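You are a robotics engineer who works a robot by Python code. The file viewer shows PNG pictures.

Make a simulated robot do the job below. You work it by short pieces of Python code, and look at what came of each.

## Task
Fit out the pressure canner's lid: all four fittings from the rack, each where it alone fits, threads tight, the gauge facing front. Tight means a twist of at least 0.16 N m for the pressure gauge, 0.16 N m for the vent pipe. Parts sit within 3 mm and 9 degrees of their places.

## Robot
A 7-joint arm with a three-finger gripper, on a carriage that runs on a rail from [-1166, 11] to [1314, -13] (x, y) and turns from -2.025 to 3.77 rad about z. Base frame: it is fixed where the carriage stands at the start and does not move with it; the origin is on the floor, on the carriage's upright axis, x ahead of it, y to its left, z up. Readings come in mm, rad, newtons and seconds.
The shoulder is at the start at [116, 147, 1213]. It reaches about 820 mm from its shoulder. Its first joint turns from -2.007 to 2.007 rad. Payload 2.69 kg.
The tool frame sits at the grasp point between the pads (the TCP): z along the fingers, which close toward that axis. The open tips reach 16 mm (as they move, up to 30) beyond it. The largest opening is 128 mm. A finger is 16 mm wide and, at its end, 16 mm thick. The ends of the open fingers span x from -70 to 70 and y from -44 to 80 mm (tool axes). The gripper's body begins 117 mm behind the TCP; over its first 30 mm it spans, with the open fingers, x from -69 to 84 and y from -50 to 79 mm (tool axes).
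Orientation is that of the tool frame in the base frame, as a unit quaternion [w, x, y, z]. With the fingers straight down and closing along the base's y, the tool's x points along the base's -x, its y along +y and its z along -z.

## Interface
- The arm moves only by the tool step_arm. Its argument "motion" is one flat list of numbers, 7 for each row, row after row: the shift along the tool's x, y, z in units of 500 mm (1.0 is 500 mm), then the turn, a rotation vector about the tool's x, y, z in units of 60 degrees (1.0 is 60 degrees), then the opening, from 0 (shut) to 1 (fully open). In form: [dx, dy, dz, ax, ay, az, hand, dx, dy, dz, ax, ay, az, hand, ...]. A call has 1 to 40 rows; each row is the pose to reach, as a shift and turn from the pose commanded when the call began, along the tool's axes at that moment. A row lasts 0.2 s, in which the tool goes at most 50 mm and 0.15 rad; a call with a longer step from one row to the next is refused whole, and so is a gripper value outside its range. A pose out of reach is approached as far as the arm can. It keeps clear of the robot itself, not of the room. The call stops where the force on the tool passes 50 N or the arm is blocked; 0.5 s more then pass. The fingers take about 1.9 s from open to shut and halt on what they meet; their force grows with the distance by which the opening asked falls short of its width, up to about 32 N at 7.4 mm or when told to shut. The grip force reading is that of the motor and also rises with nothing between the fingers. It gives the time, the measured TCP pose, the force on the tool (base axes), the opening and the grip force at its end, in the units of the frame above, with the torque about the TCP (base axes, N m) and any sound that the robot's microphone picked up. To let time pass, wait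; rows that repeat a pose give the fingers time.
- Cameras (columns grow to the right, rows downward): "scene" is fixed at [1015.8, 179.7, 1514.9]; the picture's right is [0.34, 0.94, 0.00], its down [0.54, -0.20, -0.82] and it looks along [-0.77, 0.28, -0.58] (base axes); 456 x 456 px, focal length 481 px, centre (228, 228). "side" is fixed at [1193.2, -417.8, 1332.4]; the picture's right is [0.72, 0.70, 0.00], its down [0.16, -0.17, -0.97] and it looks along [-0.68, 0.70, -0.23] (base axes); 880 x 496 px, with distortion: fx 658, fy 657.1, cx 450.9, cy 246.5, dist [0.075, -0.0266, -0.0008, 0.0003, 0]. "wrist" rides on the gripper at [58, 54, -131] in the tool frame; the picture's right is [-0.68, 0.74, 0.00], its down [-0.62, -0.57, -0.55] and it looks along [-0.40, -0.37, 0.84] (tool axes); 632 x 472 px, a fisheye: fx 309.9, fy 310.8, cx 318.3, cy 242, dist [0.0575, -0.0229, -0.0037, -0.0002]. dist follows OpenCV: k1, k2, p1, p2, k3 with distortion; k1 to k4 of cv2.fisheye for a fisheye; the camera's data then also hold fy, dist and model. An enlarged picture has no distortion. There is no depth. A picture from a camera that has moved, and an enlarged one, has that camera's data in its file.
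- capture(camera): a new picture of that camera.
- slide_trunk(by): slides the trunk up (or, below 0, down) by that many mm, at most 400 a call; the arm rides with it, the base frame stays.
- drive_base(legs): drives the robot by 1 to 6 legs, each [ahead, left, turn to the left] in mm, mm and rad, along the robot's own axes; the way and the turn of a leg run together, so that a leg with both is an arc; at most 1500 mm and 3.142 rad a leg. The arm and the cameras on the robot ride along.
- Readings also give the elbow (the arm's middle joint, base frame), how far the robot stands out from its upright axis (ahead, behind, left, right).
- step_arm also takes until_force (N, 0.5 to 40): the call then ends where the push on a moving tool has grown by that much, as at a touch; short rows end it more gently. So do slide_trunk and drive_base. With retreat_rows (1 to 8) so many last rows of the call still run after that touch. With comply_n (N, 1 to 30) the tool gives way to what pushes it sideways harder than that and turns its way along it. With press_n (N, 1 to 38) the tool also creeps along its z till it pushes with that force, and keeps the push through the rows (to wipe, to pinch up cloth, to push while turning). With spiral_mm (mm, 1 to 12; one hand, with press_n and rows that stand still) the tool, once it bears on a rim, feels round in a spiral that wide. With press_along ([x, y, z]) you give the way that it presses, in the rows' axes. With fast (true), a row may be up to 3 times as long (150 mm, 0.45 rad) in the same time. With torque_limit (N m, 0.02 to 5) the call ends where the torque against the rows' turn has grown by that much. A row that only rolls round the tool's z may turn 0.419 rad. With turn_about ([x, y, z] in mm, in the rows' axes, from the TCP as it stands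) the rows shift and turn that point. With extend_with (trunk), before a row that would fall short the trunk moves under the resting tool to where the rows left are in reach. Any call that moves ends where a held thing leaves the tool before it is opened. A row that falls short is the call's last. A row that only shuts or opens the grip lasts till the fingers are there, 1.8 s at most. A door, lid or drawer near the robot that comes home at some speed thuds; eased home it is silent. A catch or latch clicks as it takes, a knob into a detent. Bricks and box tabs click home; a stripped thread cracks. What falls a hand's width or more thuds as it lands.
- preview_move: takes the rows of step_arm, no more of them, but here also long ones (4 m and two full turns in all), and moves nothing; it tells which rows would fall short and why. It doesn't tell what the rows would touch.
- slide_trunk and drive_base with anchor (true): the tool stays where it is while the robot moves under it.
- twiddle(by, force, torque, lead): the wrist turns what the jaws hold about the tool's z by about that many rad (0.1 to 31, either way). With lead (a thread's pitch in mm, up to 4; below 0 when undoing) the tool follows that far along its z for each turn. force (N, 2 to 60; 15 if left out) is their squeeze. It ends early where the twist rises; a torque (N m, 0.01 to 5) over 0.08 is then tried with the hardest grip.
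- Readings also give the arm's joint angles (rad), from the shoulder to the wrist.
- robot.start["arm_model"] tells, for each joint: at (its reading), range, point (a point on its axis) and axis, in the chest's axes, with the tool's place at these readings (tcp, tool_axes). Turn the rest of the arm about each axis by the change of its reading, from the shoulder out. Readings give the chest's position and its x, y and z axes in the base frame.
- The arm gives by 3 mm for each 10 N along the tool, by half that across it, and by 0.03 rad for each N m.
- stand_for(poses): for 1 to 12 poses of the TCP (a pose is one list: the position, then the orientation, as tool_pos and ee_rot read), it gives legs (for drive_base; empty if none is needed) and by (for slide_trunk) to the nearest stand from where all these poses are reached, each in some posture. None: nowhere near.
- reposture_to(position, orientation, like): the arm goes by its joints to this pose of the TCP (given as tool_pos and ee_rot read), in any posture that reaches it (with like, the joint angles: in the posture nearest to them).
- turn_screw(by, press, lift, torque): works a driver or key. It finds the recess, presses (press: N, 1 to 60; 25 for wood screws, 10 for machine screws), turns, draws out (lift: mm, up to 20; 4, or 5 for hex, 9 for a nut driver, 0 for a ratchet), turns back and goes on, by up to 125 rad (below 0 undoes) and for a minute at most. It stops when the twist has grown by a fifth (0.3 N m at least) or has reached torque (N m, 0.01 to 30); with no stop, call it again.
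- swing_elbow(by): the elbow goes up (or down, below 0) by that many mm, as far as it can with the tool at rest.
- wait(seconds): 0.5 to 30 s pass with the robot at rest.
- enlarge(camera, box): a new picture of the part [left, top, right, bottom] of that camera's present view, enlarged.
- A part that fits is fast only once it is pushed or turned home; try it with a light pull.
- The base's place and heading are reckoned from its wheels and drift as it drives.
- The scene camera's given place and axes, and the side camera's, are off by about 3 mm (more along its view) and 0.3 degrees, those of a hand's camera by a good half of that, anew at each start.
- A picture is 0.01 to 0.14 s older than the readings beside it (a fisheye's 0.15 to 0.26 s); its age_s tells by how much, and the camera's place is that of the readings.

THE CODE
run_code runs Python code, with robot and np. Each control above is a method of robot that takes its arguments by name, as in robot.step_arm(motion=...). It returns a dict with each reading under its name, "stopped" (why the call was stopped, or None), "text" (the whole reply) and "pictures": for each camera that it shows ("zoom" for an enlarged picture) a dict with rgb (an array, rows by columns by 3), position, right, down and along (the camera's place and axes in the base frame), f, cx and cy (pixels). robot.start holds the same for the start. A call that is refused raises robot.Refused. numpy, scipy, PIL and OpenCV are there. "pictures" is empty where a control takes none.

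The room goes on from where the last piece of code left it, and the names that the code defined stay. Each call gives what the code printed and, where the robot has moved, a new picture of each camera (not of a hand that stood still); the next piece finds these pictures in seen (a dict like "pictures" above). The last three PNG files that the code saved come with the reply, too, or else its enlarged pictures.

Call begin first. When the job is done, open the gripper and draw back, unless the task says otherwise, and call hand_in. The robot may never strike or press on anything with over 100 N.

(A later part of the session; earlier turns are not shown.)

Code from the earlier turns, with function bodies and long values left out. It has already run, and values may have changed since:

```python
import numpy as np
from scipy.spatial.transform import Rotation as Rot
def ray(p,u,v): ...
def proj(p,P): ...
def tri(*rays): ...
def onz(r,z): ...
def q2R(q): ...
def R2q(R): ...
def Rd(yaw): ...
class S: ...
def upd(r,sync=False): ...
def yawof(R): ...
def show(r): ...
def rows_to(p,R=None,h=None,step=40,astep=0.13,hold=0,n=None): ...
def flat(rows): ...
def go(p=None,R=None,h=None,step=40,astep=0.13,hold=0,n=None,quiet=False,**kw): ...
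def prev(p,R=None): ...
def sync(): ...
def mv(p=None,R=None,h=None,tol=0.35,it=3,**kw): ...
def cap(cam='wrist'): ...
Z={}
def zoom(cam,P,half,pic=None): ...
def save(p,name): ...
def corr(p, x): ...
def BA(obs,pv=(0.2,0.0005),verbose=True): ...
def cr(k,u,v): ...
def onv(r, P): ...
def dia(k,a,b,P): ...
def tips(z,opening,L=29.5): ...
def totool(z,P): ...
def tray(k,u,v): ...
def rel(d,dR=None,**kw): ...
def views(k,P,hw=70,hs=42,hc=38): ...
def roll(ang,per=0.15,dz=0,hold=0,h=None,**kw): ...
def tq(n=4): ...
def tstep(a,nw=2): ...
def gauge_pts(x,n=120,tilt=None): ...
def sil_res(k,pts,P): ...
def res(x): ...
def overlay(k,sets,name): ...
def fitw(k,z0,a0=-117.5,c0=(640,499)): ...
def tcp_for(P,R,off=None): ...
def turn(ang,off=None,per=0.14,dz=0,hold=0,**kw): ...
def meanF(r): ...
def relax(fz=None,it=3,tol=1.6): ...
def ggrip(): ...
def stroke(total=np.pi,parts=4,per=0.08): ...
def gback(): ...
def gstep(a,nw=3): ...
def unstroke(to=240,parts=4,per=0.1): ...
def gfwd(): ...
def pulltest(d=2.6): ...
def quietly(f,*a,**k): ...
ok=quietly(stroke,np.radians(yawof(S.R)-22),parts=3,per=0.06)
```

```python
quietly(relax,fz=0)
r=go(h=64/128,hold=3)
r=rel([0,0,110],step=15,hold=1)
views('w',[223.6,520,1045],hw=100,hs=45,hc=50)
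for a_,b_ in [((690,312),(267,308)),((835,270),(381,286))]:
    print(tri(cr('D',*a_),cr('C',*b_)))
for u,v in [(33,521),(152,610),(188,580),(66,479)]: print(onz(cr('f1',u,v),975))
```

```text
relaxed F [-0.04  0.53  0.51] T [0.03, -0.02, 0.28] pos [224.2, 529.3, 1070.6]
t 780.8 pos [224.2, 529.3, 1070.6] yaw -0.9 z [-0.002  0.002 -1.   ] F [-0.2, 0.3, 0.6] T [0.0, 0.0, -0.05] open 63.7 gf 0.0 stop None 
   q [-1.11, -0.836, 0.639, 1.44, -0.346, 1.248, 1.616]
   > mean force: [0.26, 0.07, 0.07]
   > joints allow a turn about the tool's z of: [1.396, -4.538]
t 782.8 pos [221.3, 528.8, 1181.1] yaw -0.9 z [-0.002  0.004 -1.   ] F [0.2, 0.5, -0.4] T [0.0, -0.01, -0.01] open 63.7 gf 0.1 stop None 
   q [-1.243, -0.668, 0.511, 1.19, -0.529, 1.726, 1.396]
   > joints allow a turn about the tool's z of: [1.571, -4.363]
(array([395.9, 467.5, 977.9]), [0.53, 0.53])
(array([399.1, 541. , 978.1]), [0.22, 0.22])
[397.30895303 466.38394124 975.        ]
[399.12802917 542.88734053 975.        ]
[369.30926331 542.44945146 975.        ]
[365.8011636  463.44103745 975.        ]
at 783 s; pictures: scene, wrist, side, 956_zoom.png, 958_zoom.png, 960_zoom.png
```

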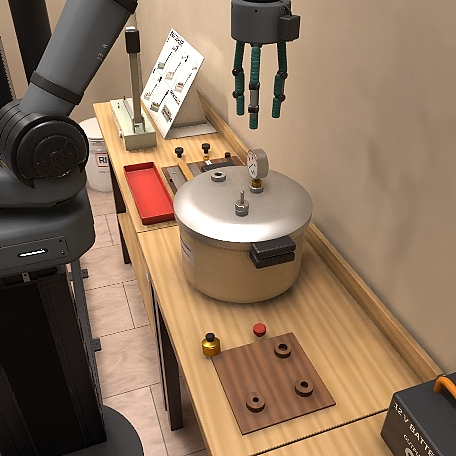

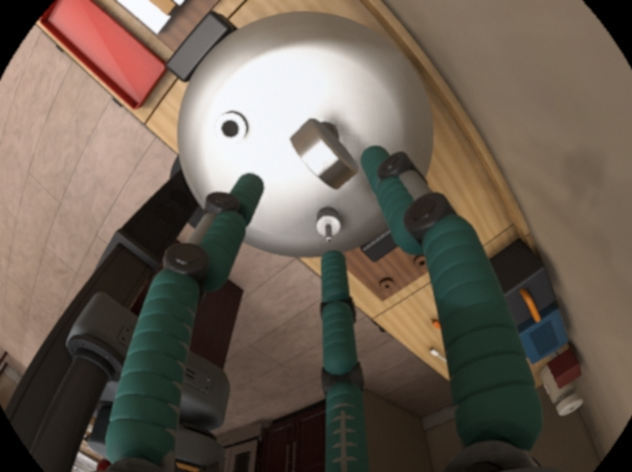

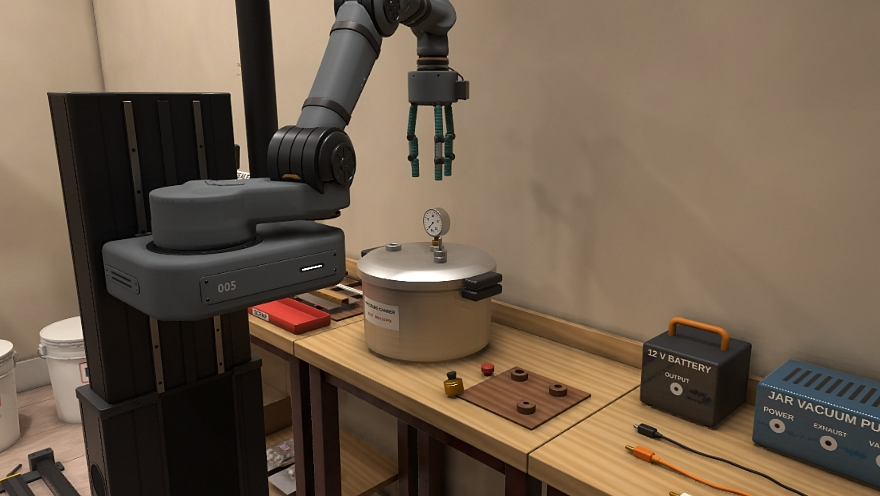

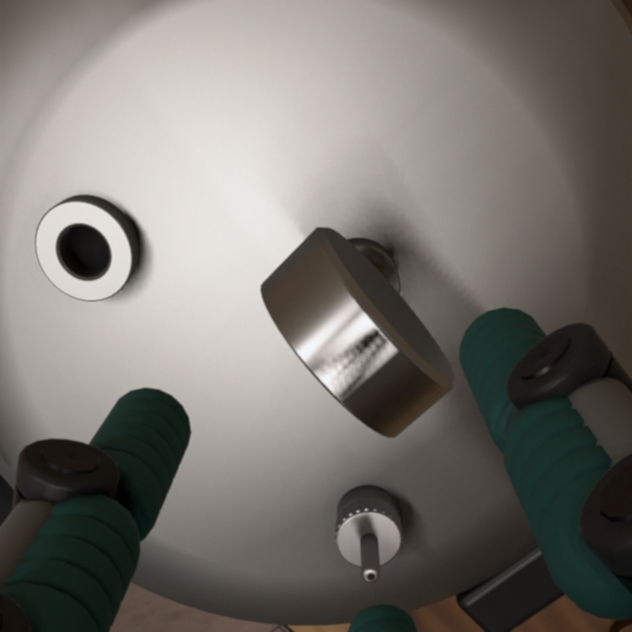

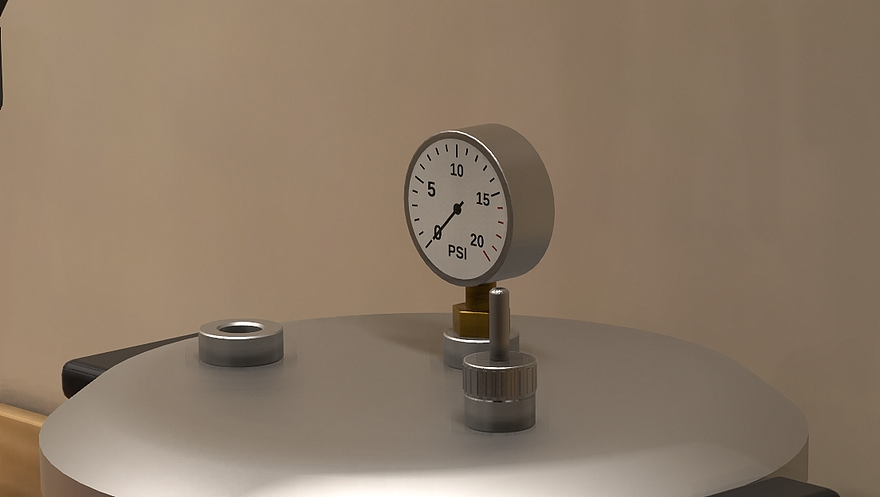

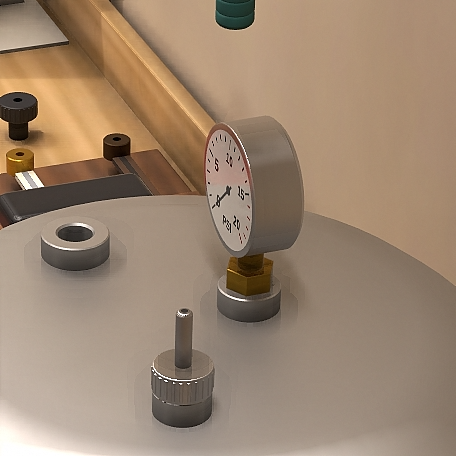

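```python
Rp=Rot.from_euler('y',10,degrees=True)*Rd(90)
ax=-Rp.apply([0,0,1]); print(ax)
Pp=np.array([439.2,461.6,838.2])
sync()
r=go([480,461,1170],Rd(90),h=40/128,step=30,quiet=True)
r=go(Pp+ax*200,Rp,step=25,quiet=True,hold=1)
sync()
r=go(Pp+ax*45,Rp,step=15,hold=2,until_force=8)
views('x',[436,461,835],hw=60,hs=42,hc=38)
Z['x4']=zoom('side',[420,461,980],70); Z['x4']['cam']='side'
```

```text
[ 1.73648178e-01 -1.38777878e-17  9.84807753e-01]
t 794.4 pos [446.1, 462.6, 883.6] yaw 90.3 z [-0.172  0.002 -0.985] F [-0.2, -0.6, 0.1] T [-0.01, -0.02, -0.01] open 39.7 gf 0.1 stop None 
   q [-0.511, -0.934, 0.981, 1.707, 0.211, 0.583, -0.6]
   > mean force: [-0.26, 0.12, 0.04]
   > joints allow a turn about the tool's z of: [3.84, -2.443]
at 794 s; pictures: scene, wrist, side, 968_zoom.png, 970_zoom.png, 972_zoom.png
```

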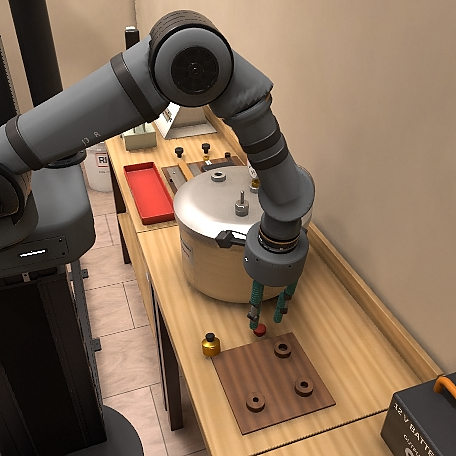

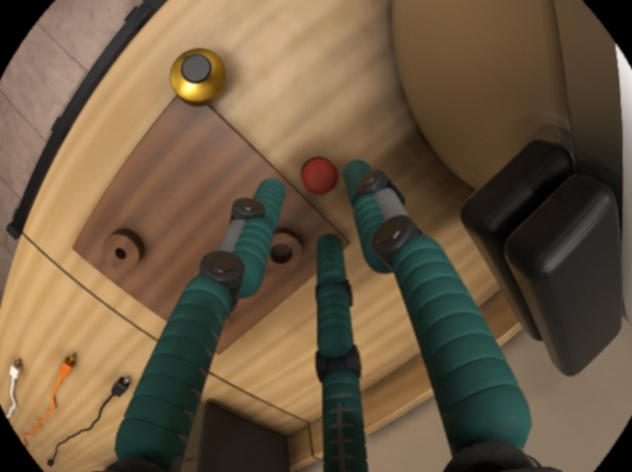

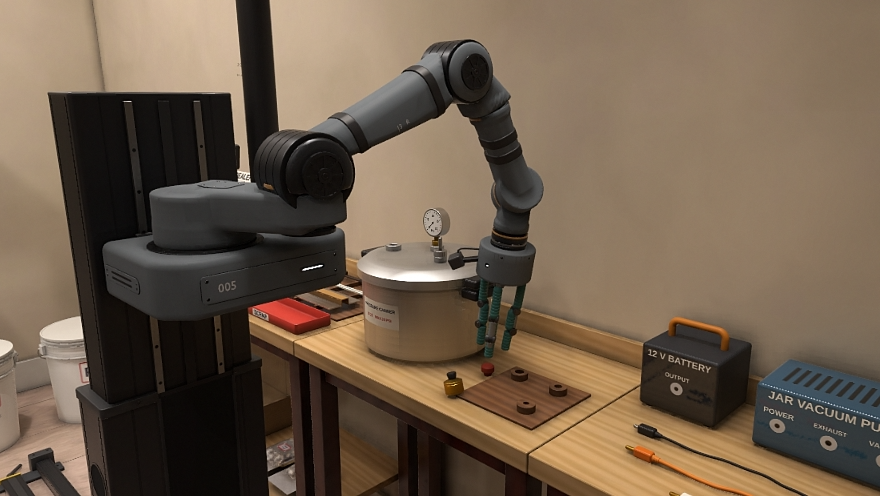

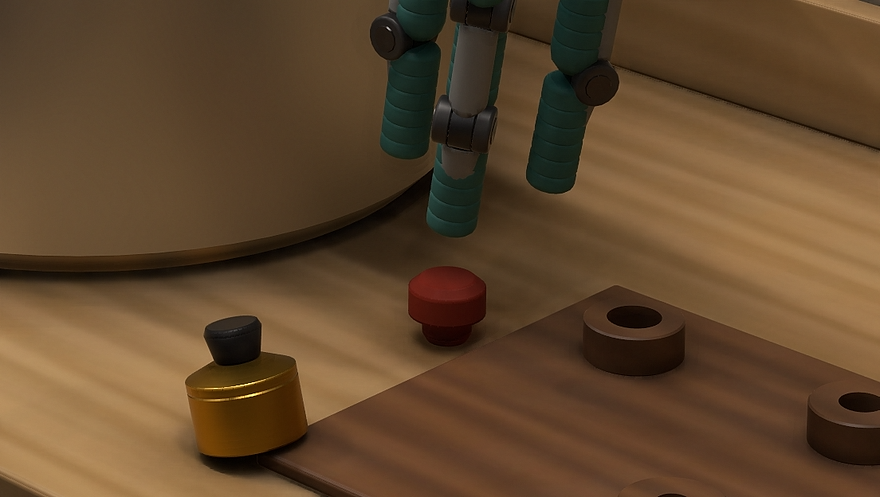

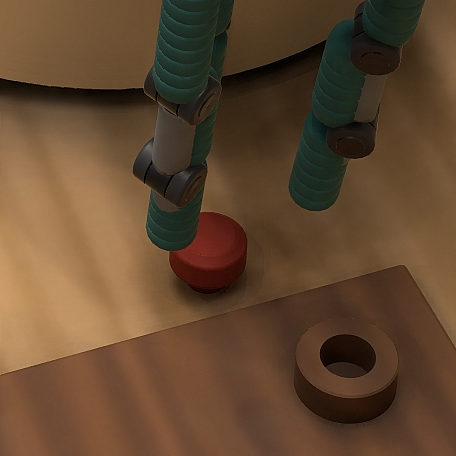

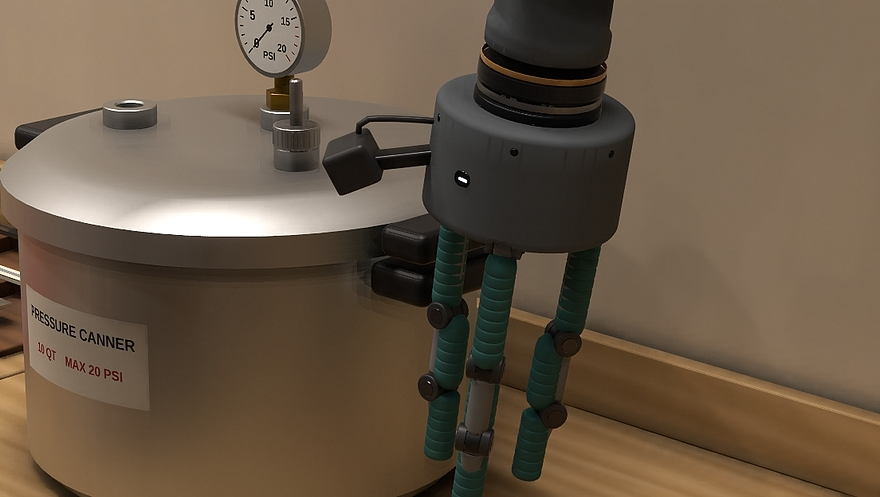

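```python
print(tri(cr('x2',447,277),cr('x3',209,234)))
sync()
r=go(Pp+ax*3,Rp,step=5,hold=1,until_force=4)
views('x',[436,461,825],hw=60,hs=36,hc=38)
```

```text
(array([434.7, 462. , 822.8]), [0.2, 0.2])
t 796.6 pos [442.5, 458.9, 840.1] yaw 90.3 z [-0.172  0.002 -0.985] F [-0.7, 0.5, -0.4] T [0.02, 0.01, -0.02] open 39.7 gf 0.0 stop None 
   q [-0.497, -0.962, 1.103, 1.667, 0.3, 0.492, -0.634]
   > joints allow a turn about the tool's z of: [4.014, -2.443]
at 797 s; pictures: scene, wrist, side, 976_zoom.png, 978_zoom.png, 980_zoom.png
```

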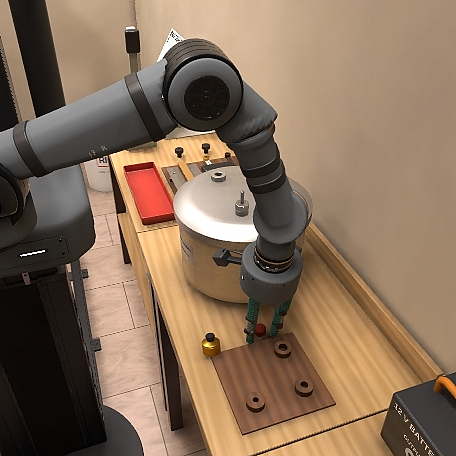

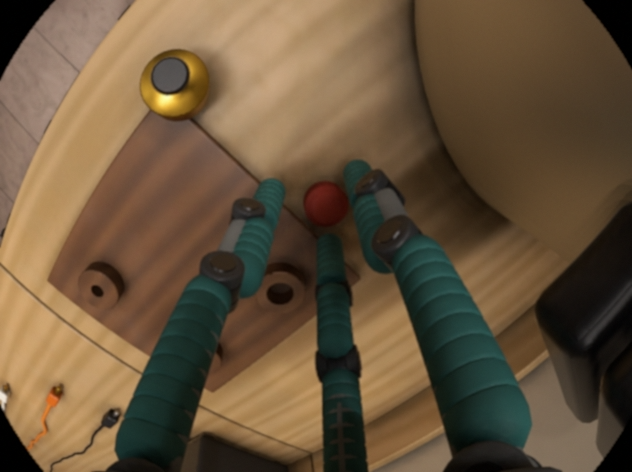

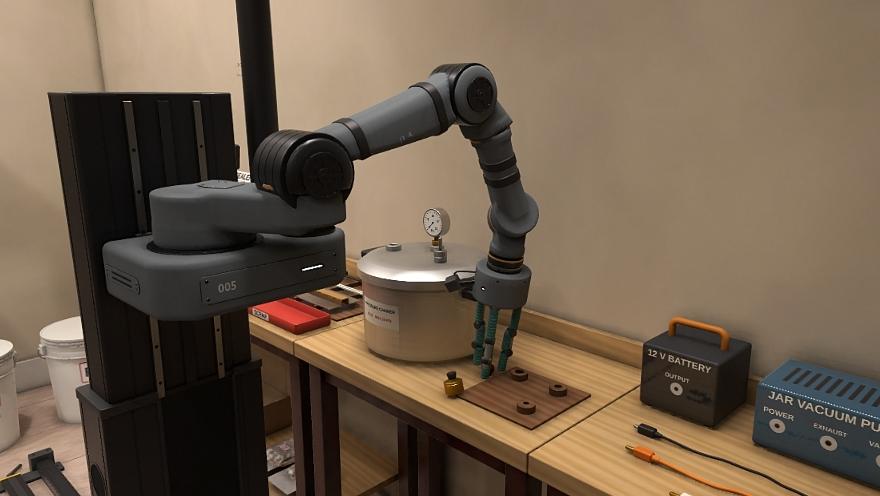

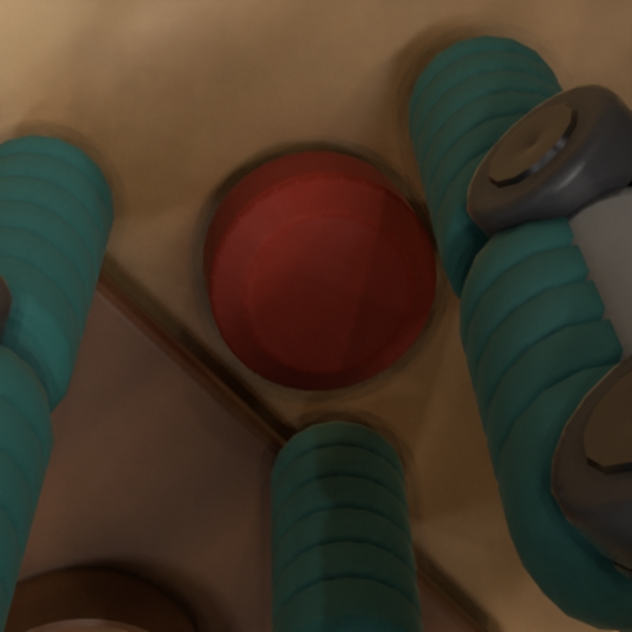

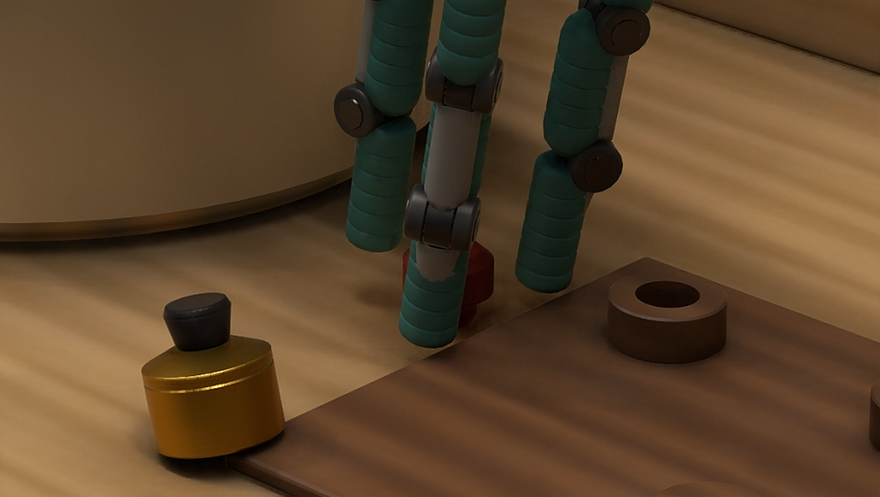

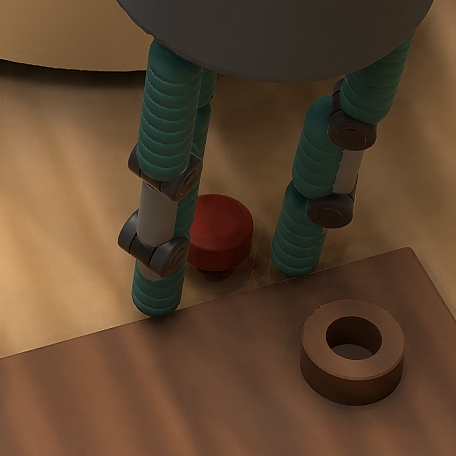

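```python
t1=tri(cr('x2',428,336),cr('x3',155,300)); t2=tri(cr('x2',543,282),cr('x3',293,262)); print(t1,t2)
mid=(t1[0]+t2[0])/2; cen=mid+Rp.apply([0,27.85/2,0]); print('tip centre',cen)
gp=cen+ax*(816-cen[2])/ax[2]; print('axis at cap height',gp,'need',np.array([434.8,461.8,816])-gp)
pw=onz(cr('x1',320.5,283),822.5-2.6); print('wrist plug top',pw,'axis at cap h',Z['x1']['tp']-ax*(Z['x1']['tp'][2]-813.4)/ax[2])
```

```text
(array([451.4, 434.8, 811.2]), [0.07, 0.07]) (array([451.6, 482.5, 811.3]), [0.26, 0.26])
tip centre [437.78655204 458.65       813.66805087]
axis at cap height [438.19773759 458.65       816.        ] need [-3.39773759  3.15        0.        ]
wrist plug top [434.84592728 460.16401702 819.9       ] axis at cap h [437.79206962 458.9        813.4       ]
at 797 s; pictures: none, as the robot has not moved
```

```python
r=rel([-3.1,2.5,0],n=2,hold=1,until_force=4)
r=go(h=32/128,hold=2)
r=rel(-ax*2.2,n=2,hold=1,until_force=3)
views('x',[436,461,825],hw=60,hs=36,hc=38)
```

```text
t 797.4 pos [437.4, 461.6, 841.1] yaw 90.2 z [-0.169 -0.    -0.986] F [-0.1, -0.4, 0.7] T [0.0, 0.0, 0.01] open 39.7 gf 0.1 stop None 
   q [-0.51, -0.958, 1.105, 1.66, 0.295, 0.497, -0.621]
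   > joints allow a turn about the tool's z of: [4.014, -2.443]
t 798.4 pos [437.5, 461.7, 841.1] yaw 90.0 z [-0.175 -0.009 -0.985] F [0.2, 1.0, -0.4] T [0.0, -0.01, 0.0] open 31.2 gf 0.1 stop None 
   q [-0.518, -0.946, 1.107, 1.651, 0.283, 0.513, -0.62]
   > mean force: [-0.05, -0.07, -0.16]
   > joints allow a turn about the tool's z of: [4.014, -2.443]
t 799.2 pos [438.4, 462.6, 838.8] yaw 90.0 z [-0.175 -0.009 -0.985] F [-1.2, 0.6, -0.9] T [0.03, 0.01, -0.02] open 31.2 gf 0.1 stop None 
   q [-0.518, -0.948, 1.114, 1.648, 0.286, 0.51, -0.621]
   > joints allow a turn about the tool's z of: [4.014, -2.443]
at 799 s; pictures: scene, wrist, side, 986_zoom.png, 988_zoom.png, 990_zoom.png
```

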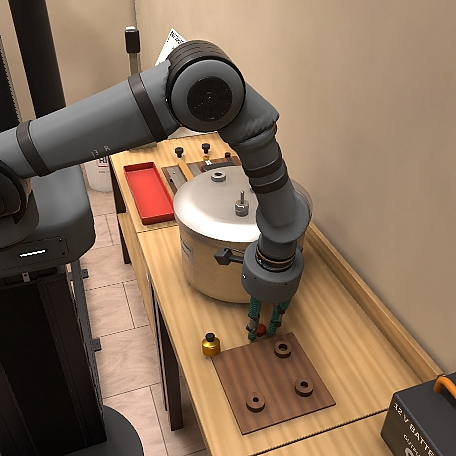

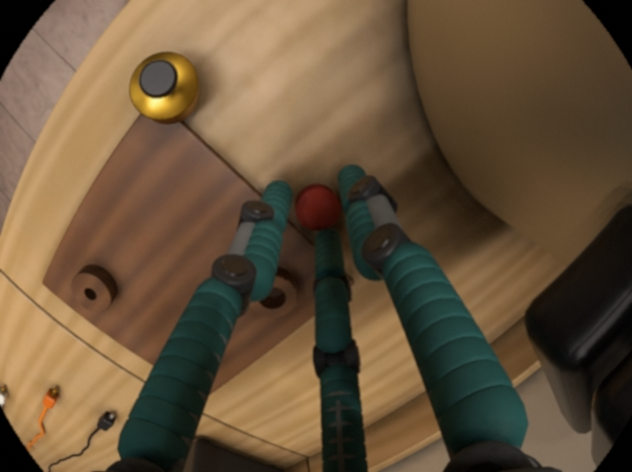

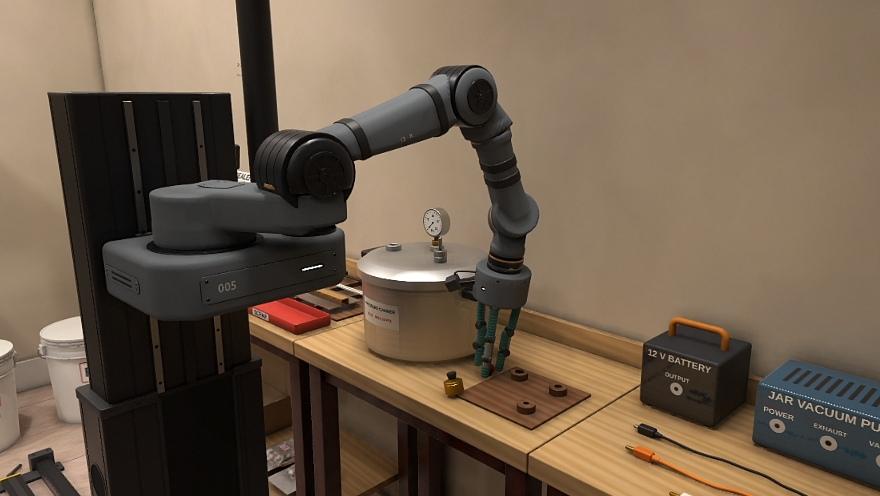

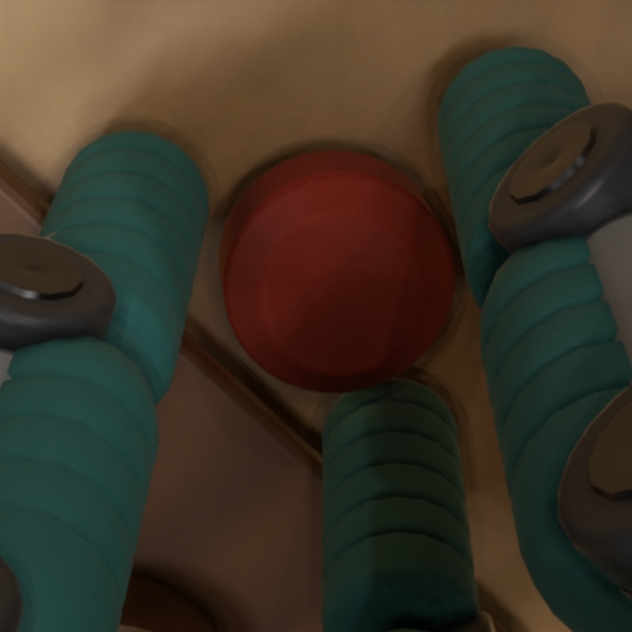

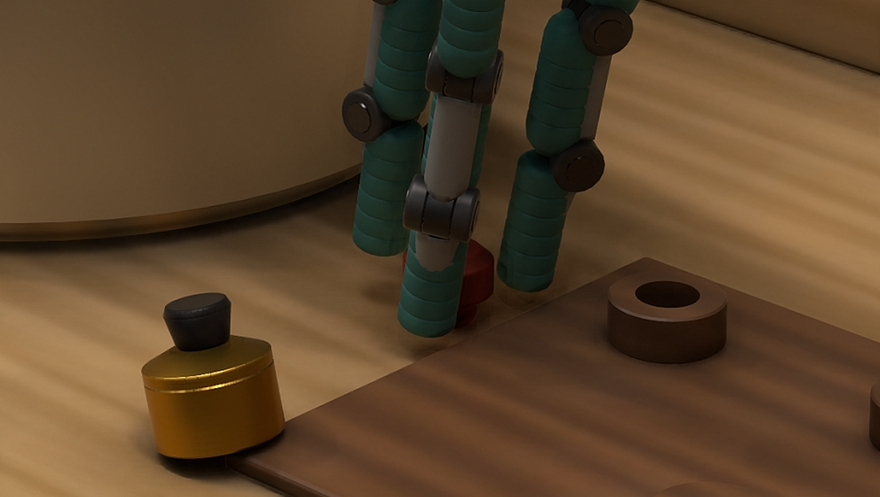

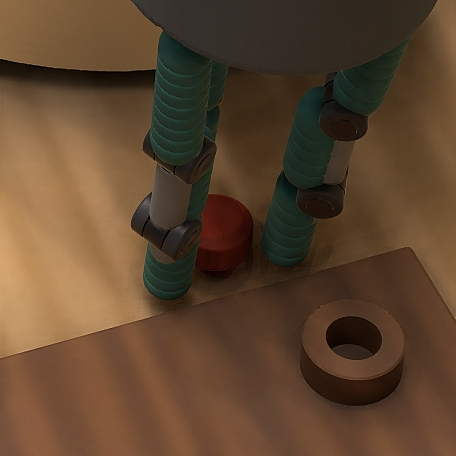

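```python
t1=tri(cr('x2',427,326),cr('x3',166.5,283)); t2=tri(cr('x2',526,281),cr('x3',283.5,251)); print(t1,t2)
mid=(t1[0]+t2[0])/2; cen=mid+Rp.apply([0,23.6/2,0]); print('tip centre',cen)
gp=cen+ax*(816-cen[2])/ax[2]; need=np.array([434.8,461.8,816])-gp; print('need',need)
dz=811.3-cen[2]
r=rel(need*0.7+ax*min(0,dz),n=2,hold=1,until_force=3)
r=go(h=22/128,hold=2)
r=go(h=0,hold=2)
if r['opening']>20:
    r=rel(ax*30,step=6,hold=1)
views('x',np.array(r['tool_pos'])-ax*20,hw=60,hs=36,hc=38)
```

```text
(array([445.2, 441.4, 809.9]), [0.0, 0.0]) (array([445.6, 482.2, 809.9]), [0.0, 0.0])
tip centre [433.77926851 461.8        811.9490485 ]
need [3.06439438e-01 5.68434189e-14 0.00000000e+00]
t 800.0 pos [436.6, 462.4, 837.6] yaw 90.0 z [-0.175 -0.009 -0.985] F [0.1, 0.4, -0.5] T [0.0, 0.03, -0.01] open 31.2 gf 0.1 stop None 
   q [-0.518, -0.948, 1.117, 1.646, 0.288, 0.508, -0.623]
   > joints allow a turn about the tool's z of: [4.014, -2.443]
t 801.2 pos [436.6, 462.5, 837.6] yaw 90.0 z [-0.175 -0.009 -0.985] F [-0.2, 0.5, -0.2] T [-0.01, 0.01, -0.01] open 25.0 gf 9.5 stop None 
   q [-0.518, -0.948, 1.117, 1.646, 0.288, 0.508, -0.623]
   > mean force: [-0.19, -0.1, -0.15]
   > joints allow a turn about the tool's z of: [4.014, -2.443]
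t 802.4 pos [436.6, 462.5, 837.5] yaw 90.0 z [-0.175 -0.009 -0.985] F [-0.2, 0.6, -0.2] T [-0.01, 0.04, 0.0] open 25.0 gf 29.9 stop None 
   q [-0.518, -0.948, 1.117, 1.646, 0.288, 0.508, -0.623]
   > mean force: [-0.16, 0.05, -0.25]
   > joints allow a turn about the tool's z of: [4.014, -2.443]
t 804.0 pos [442.3, 459.4, 867.3] yaw 90.0 z [-0.175 -0.009 -0.985] F [-0.4, 0.0, -1.2] T [0.01, 0.04, 0.01] open 25.0 gf 29.4 stop None 
   q [-0.515, -0.939, 1.03, 1.688, 0.236, 0.56, -0.604]
   > joints allow a turn about the tool's z of: [3.84, -2.443]
at 804 s; pictures: scene, wrist, side, 997_zoom.png, 999_zoom.png, 1001_zoom.png
```

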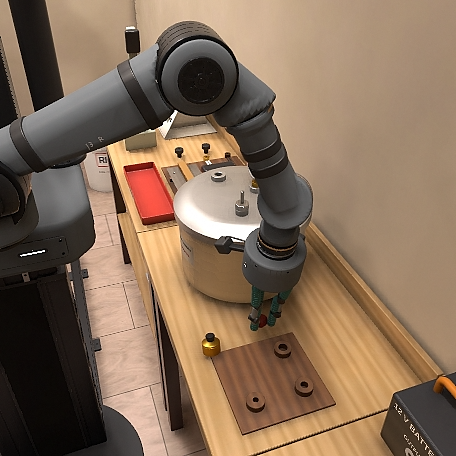

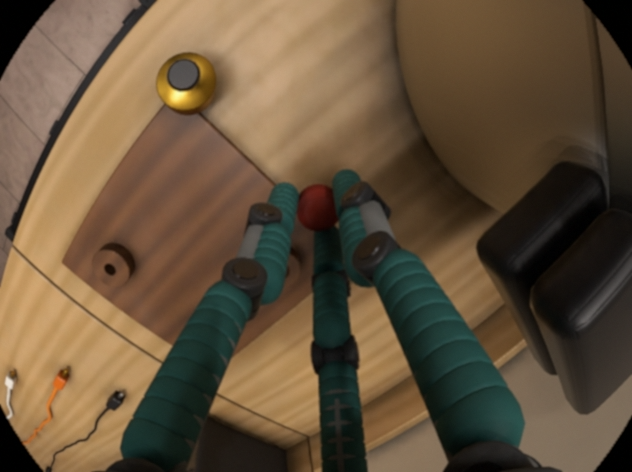

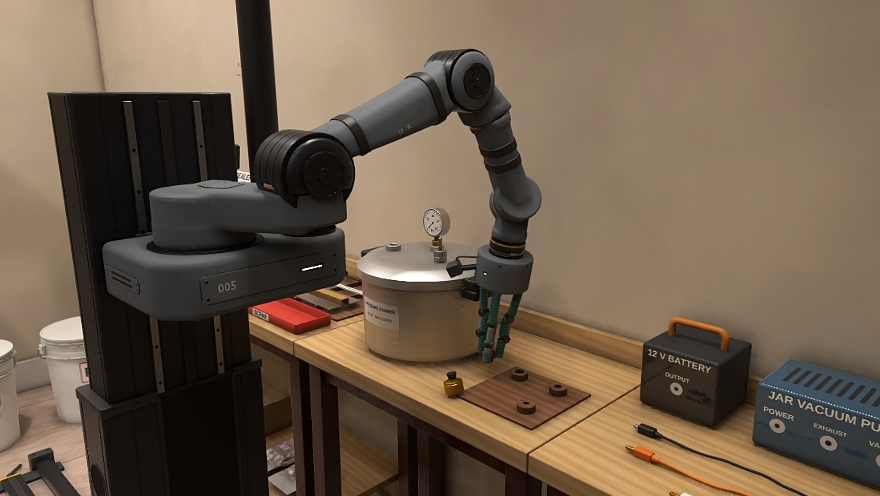

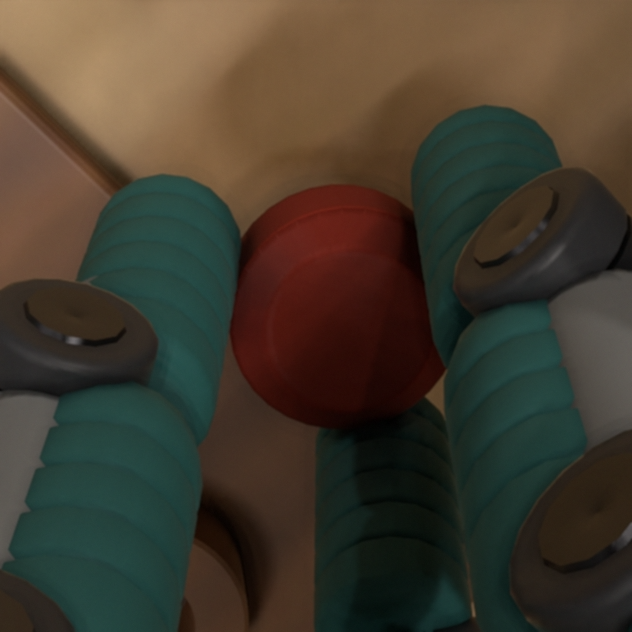

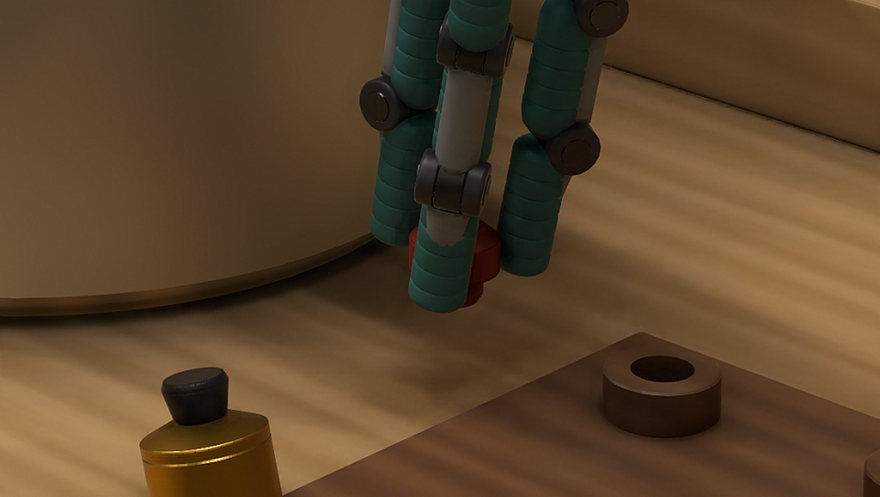

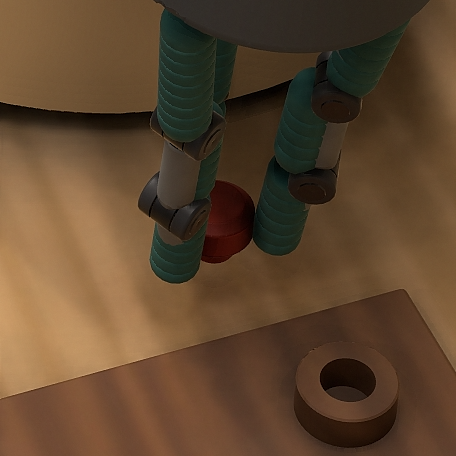

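```python
r=rel(ax*170,step=25,quiet=True)
r=go([470,430,1160],Rd(120),step=25,quiet=True)
r=go([151.5,440,1160],Rd(170),step=30,quiet=True,hold=1)
sync()
r=go([151.5,476.2,1110],Rd(170),step=15,hold=1,quiet=True)
sync()
r=go([151.5,476.2,1068],Rd(170),step=12,hold=2)
views('y',[151.5,476.2,1028],hw=60,hs=28,hc=36)
```

```text
t 813.4 pos [149.0, 477.2, 1066.9] yaw 169.8 z [-0.    -0.002 -1.   ] F [0.4, 0.0, 0.1] T [-0.02, -0.03, 0.04] open 25.0 gf 29.2 stop None 
   q [-1.059, -1.114, 0.634, 1.463, -0.339, 1.232, -1.133]
   > mean force: [-0.18, -0.03, -0.44]
   > joints allow a turn about the tool's z of: [4.014, -1.745]
at 813 s; pictures: scene, wrist, side, 1009_zoom.png, 1011_zoom.png, 1013_zoom.png
```

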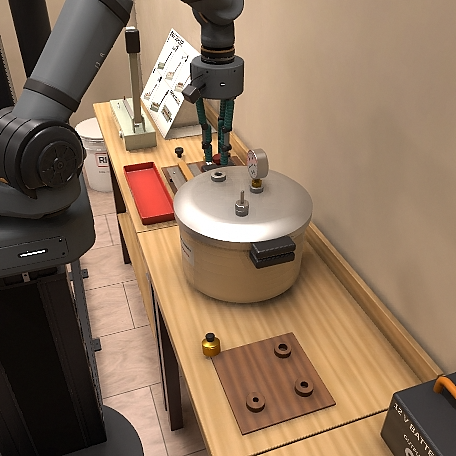

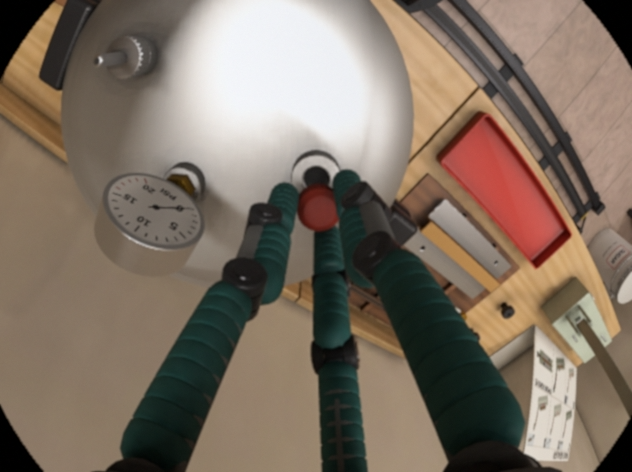

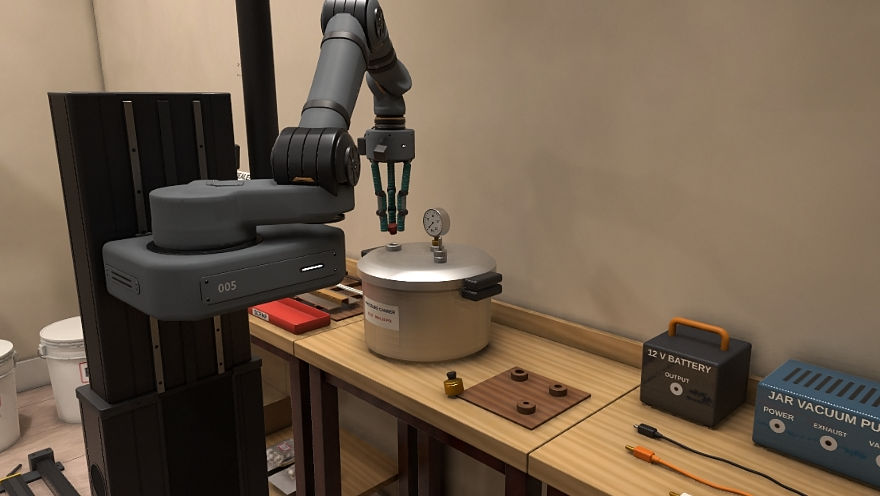

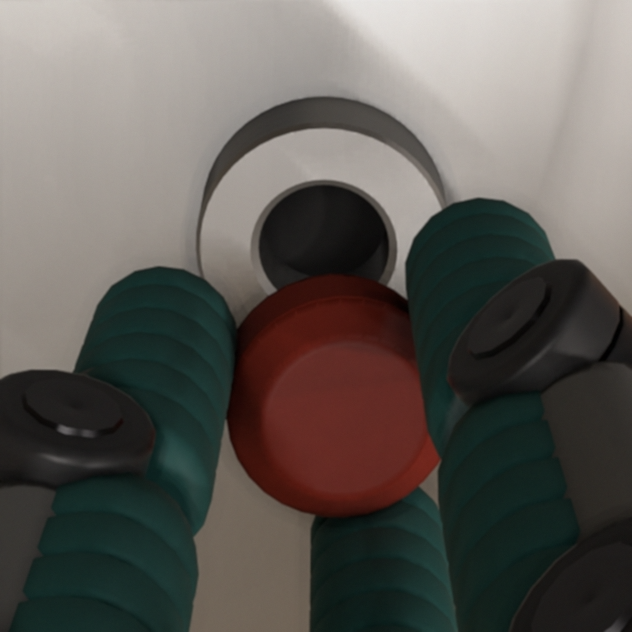

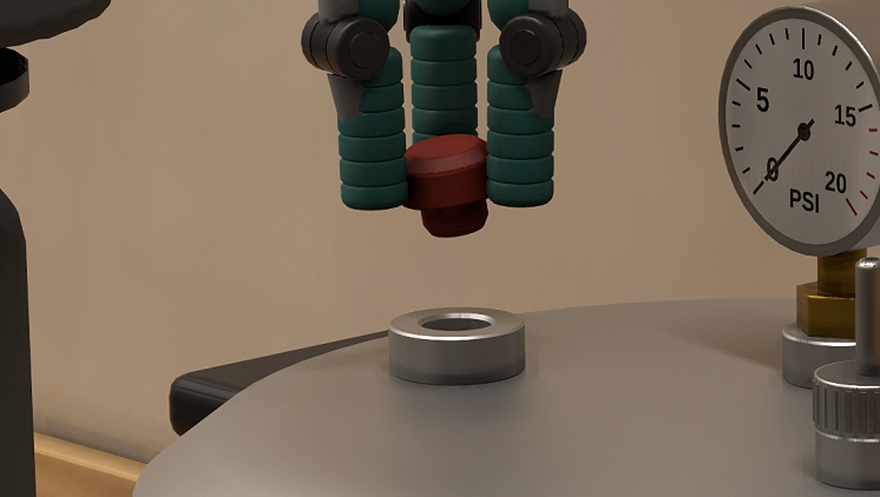

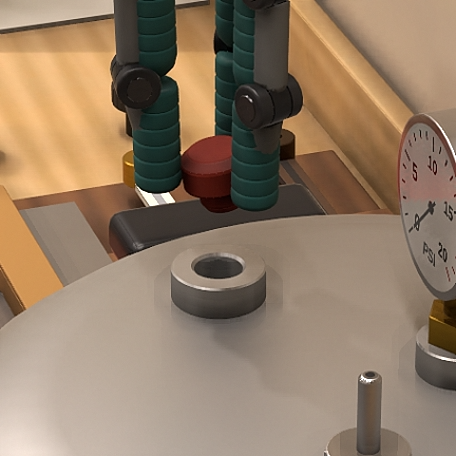

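```python
Rq=Rot.from_euler('z',80,degrees=True)*Rot.from_euler('y',9.7,degrees=True)*Rd(90)
sync()
c=S.p+S.R.apply([0,0,25])
r=go(c+[2.0,-1.0,-10]-Rq.apply([0,0,25]),Rq,n=6,hold=2)
views('y',[151.5,476.2,1028],hw=60,hs=28,hc=36)
```

```text
t 815.1 pos [152.2, 480.2, 1058.7] yaw 169.9 z [-0.026 -0.162 -0.986] F [0.8, 0.4, 0.6] T [0.02, -0.01, 0.01] open 25.0 gf 29.5 stop None 
   q [-1.138, -0.939, 0.735, 1.323, -0.304, 1.44, -1.346]
   > mean force: [-0.07, -0.06, -0.02]
   > joints allow a turn about the tool's z of: [4.363, -1.571]
at 815 s; pictures: scene, wrist, side, 1017_zoom.png, 1019_zoom.png, 1021_zoom.png
```

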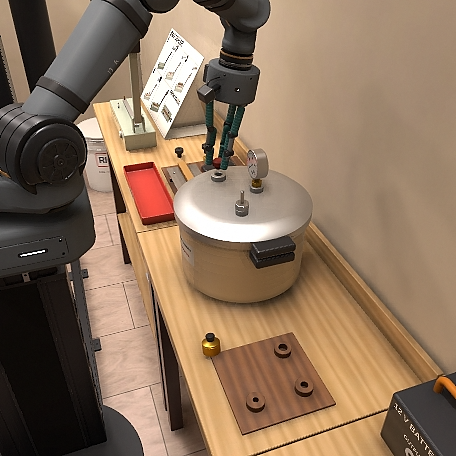

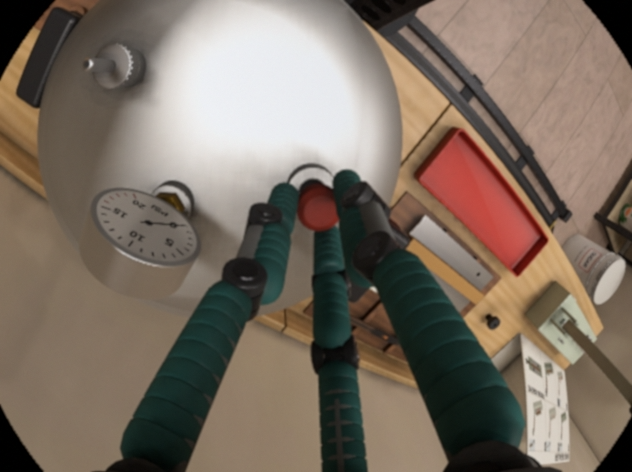

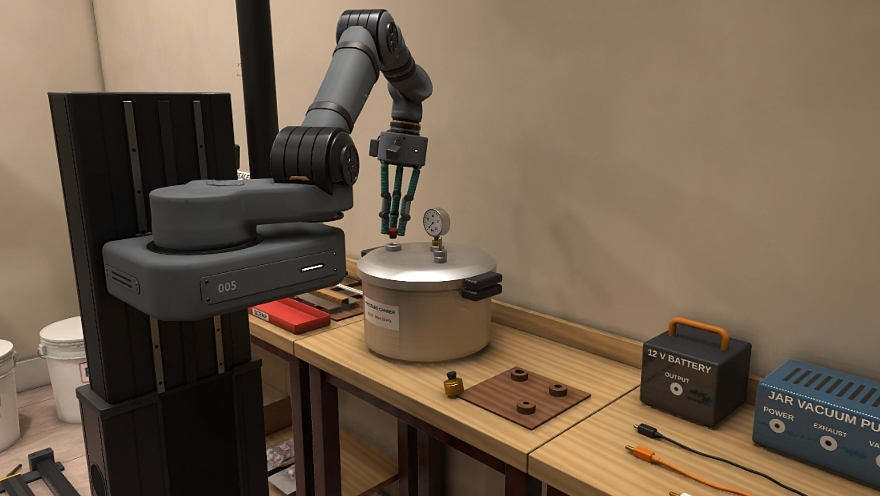

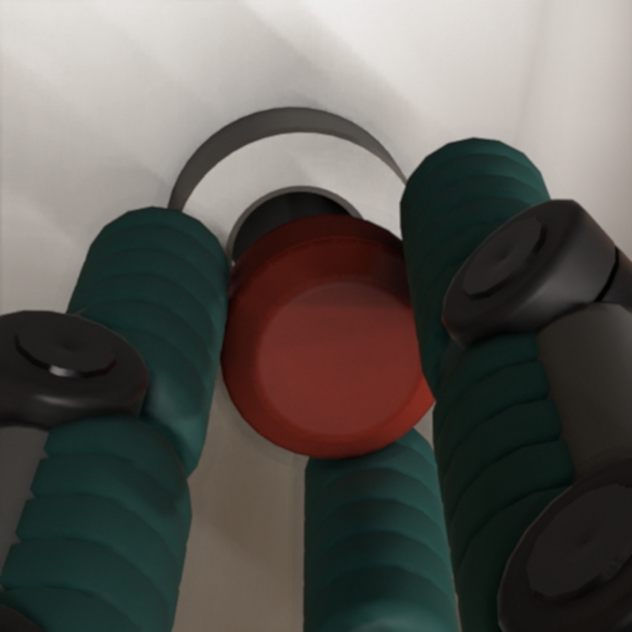

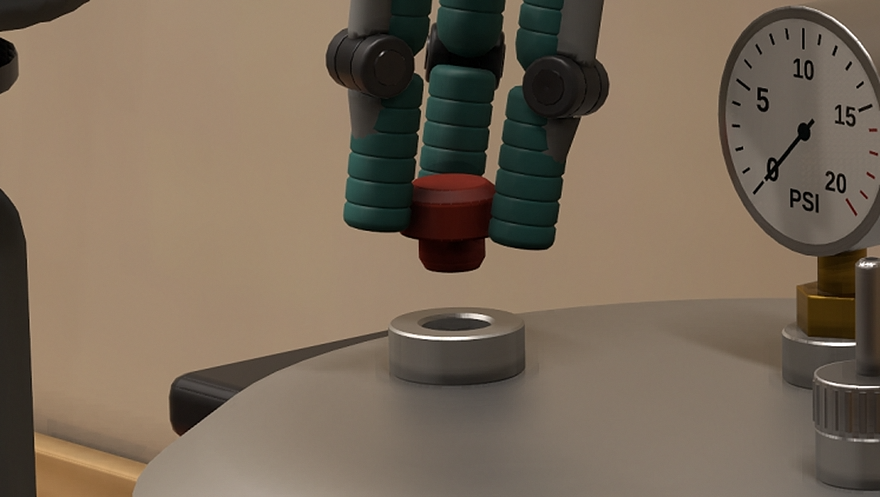

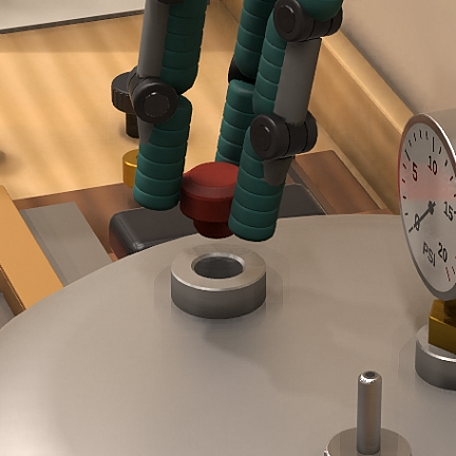

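```python
pe=tri(cr('y2',451.5,266),cr('y3',215,227)); pt=tri(cr('y2',451.5,182),cr('y3',214,174)); ph=tri(cr('y2',457,321.5),cr('y3',218.5,265.5))
print(pe,pt,ph)
print('wrist',onz(cr('y1',337,357),pt[0][2]-2.6),onz(cr('y1',295,253),ph[0][2]-2.6))
d=ph[0]-pe[0]
r=rel([d[0],d[1],d[2]+3],n=3,hold=2)
views('y',[151.5,476.2,1022],hw=60,hs=28,hc=36)
```

```text
(array([ 150.1,  476.4, 1020.7]), [0.52, 0.52]) (array([ 151.6,  475.6, 1041.6]), [0.51, 0.51]) (array([ 151.6,  476.9, 1006.8]), [0.15, 0.15])
wrist [ 151.39078282  477.2669675  1039.        ] [ 152.51012984  477.39452552 1004.2       ]
t 816.2 pos [155.4, 480.1, 1047.9] yaw 169.9 z [-0.026 -0.162 -0.986] F [0.0, -0.3, 0.1] T [0.01, 0.02, -0.02] open 25.0 gf 28.6 stop None 
   q [-1.124, -0.951, 0.754, 1.335, -0.288, 1.401, -1.337]
   > mean force: [-0.14, -0.08, 0.11]
   > joints allow a turn about the tool's z of: [4.363, -1.571]
at 816 s; pictures: scene, wrist, side, 1025_zoom.png, 1027_zoom.png, 1029_zoom.png
```

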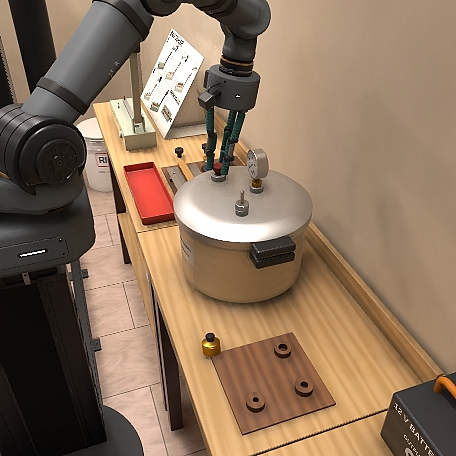

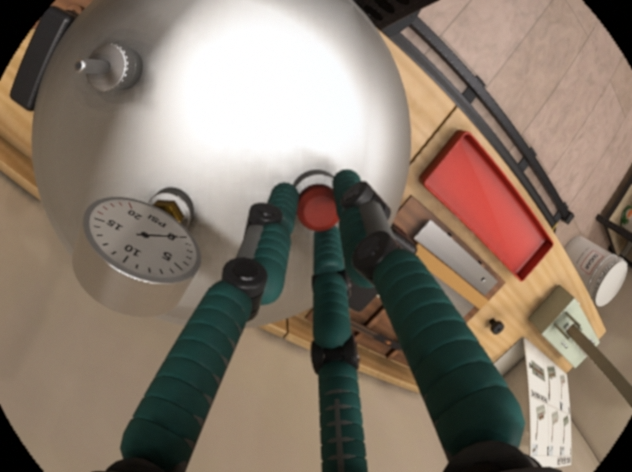

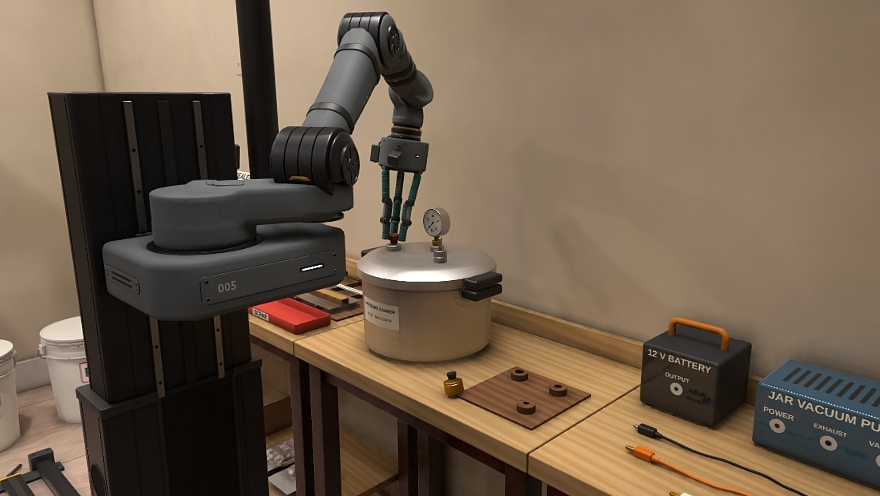

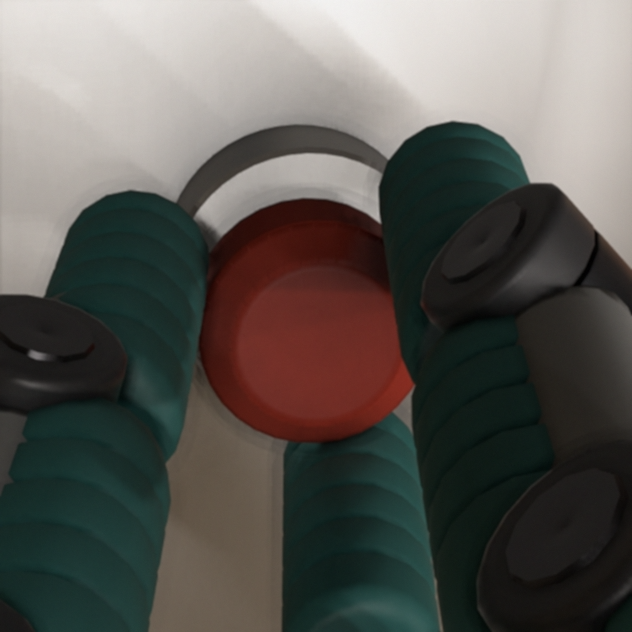

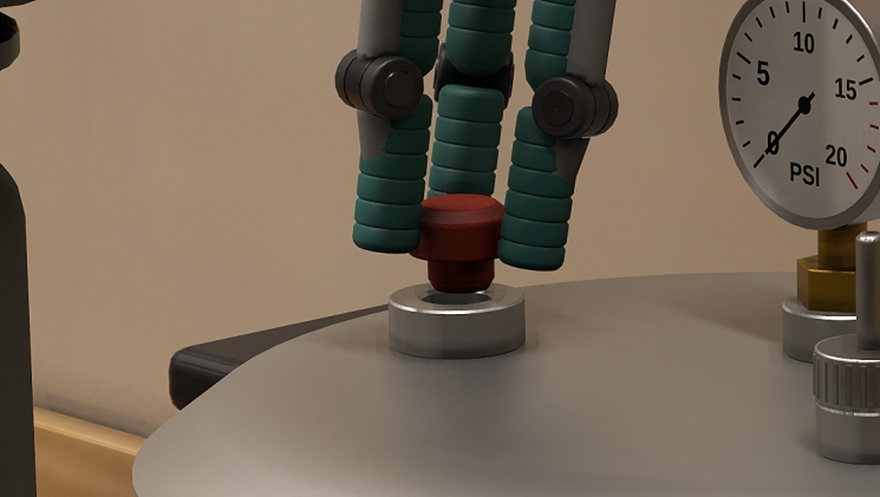

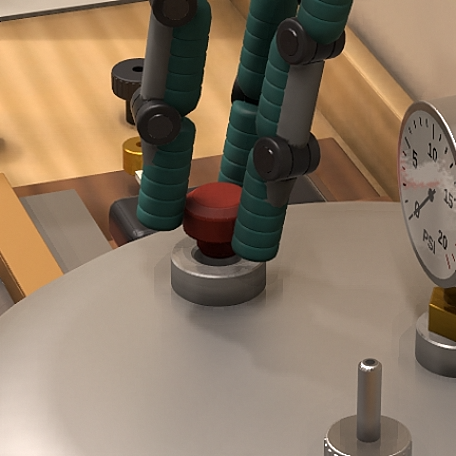

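```python
r=rel([-1.7,0.6,-1],n=1,hold=2)
views('y',[151.5,476.2,1022],hw=60,hs=28,hc=36)
```

```text
t 816.9 pos [152.4, 481.9, 1045.9] yaw 169.9 z [-0.026 -0.16  -0.987] F [0.2, 0.2, -0.3] T [-0.03, 0.0, 0.02] open 25.0 gf 29.4 stop None 
   q [-1.129, -0.948, 0.759, 1.33, -0.288, 1.401, -1.335]
   > mean force: [-0.37, 0.19, 0.16]
   > joints allow a turn about the tool's z of: [4.363, -1.571]
at 817 s; pictures: scene, wrist, side, 1033_zoom.png, 1035_zoom.png, 1037_zoom.png
```

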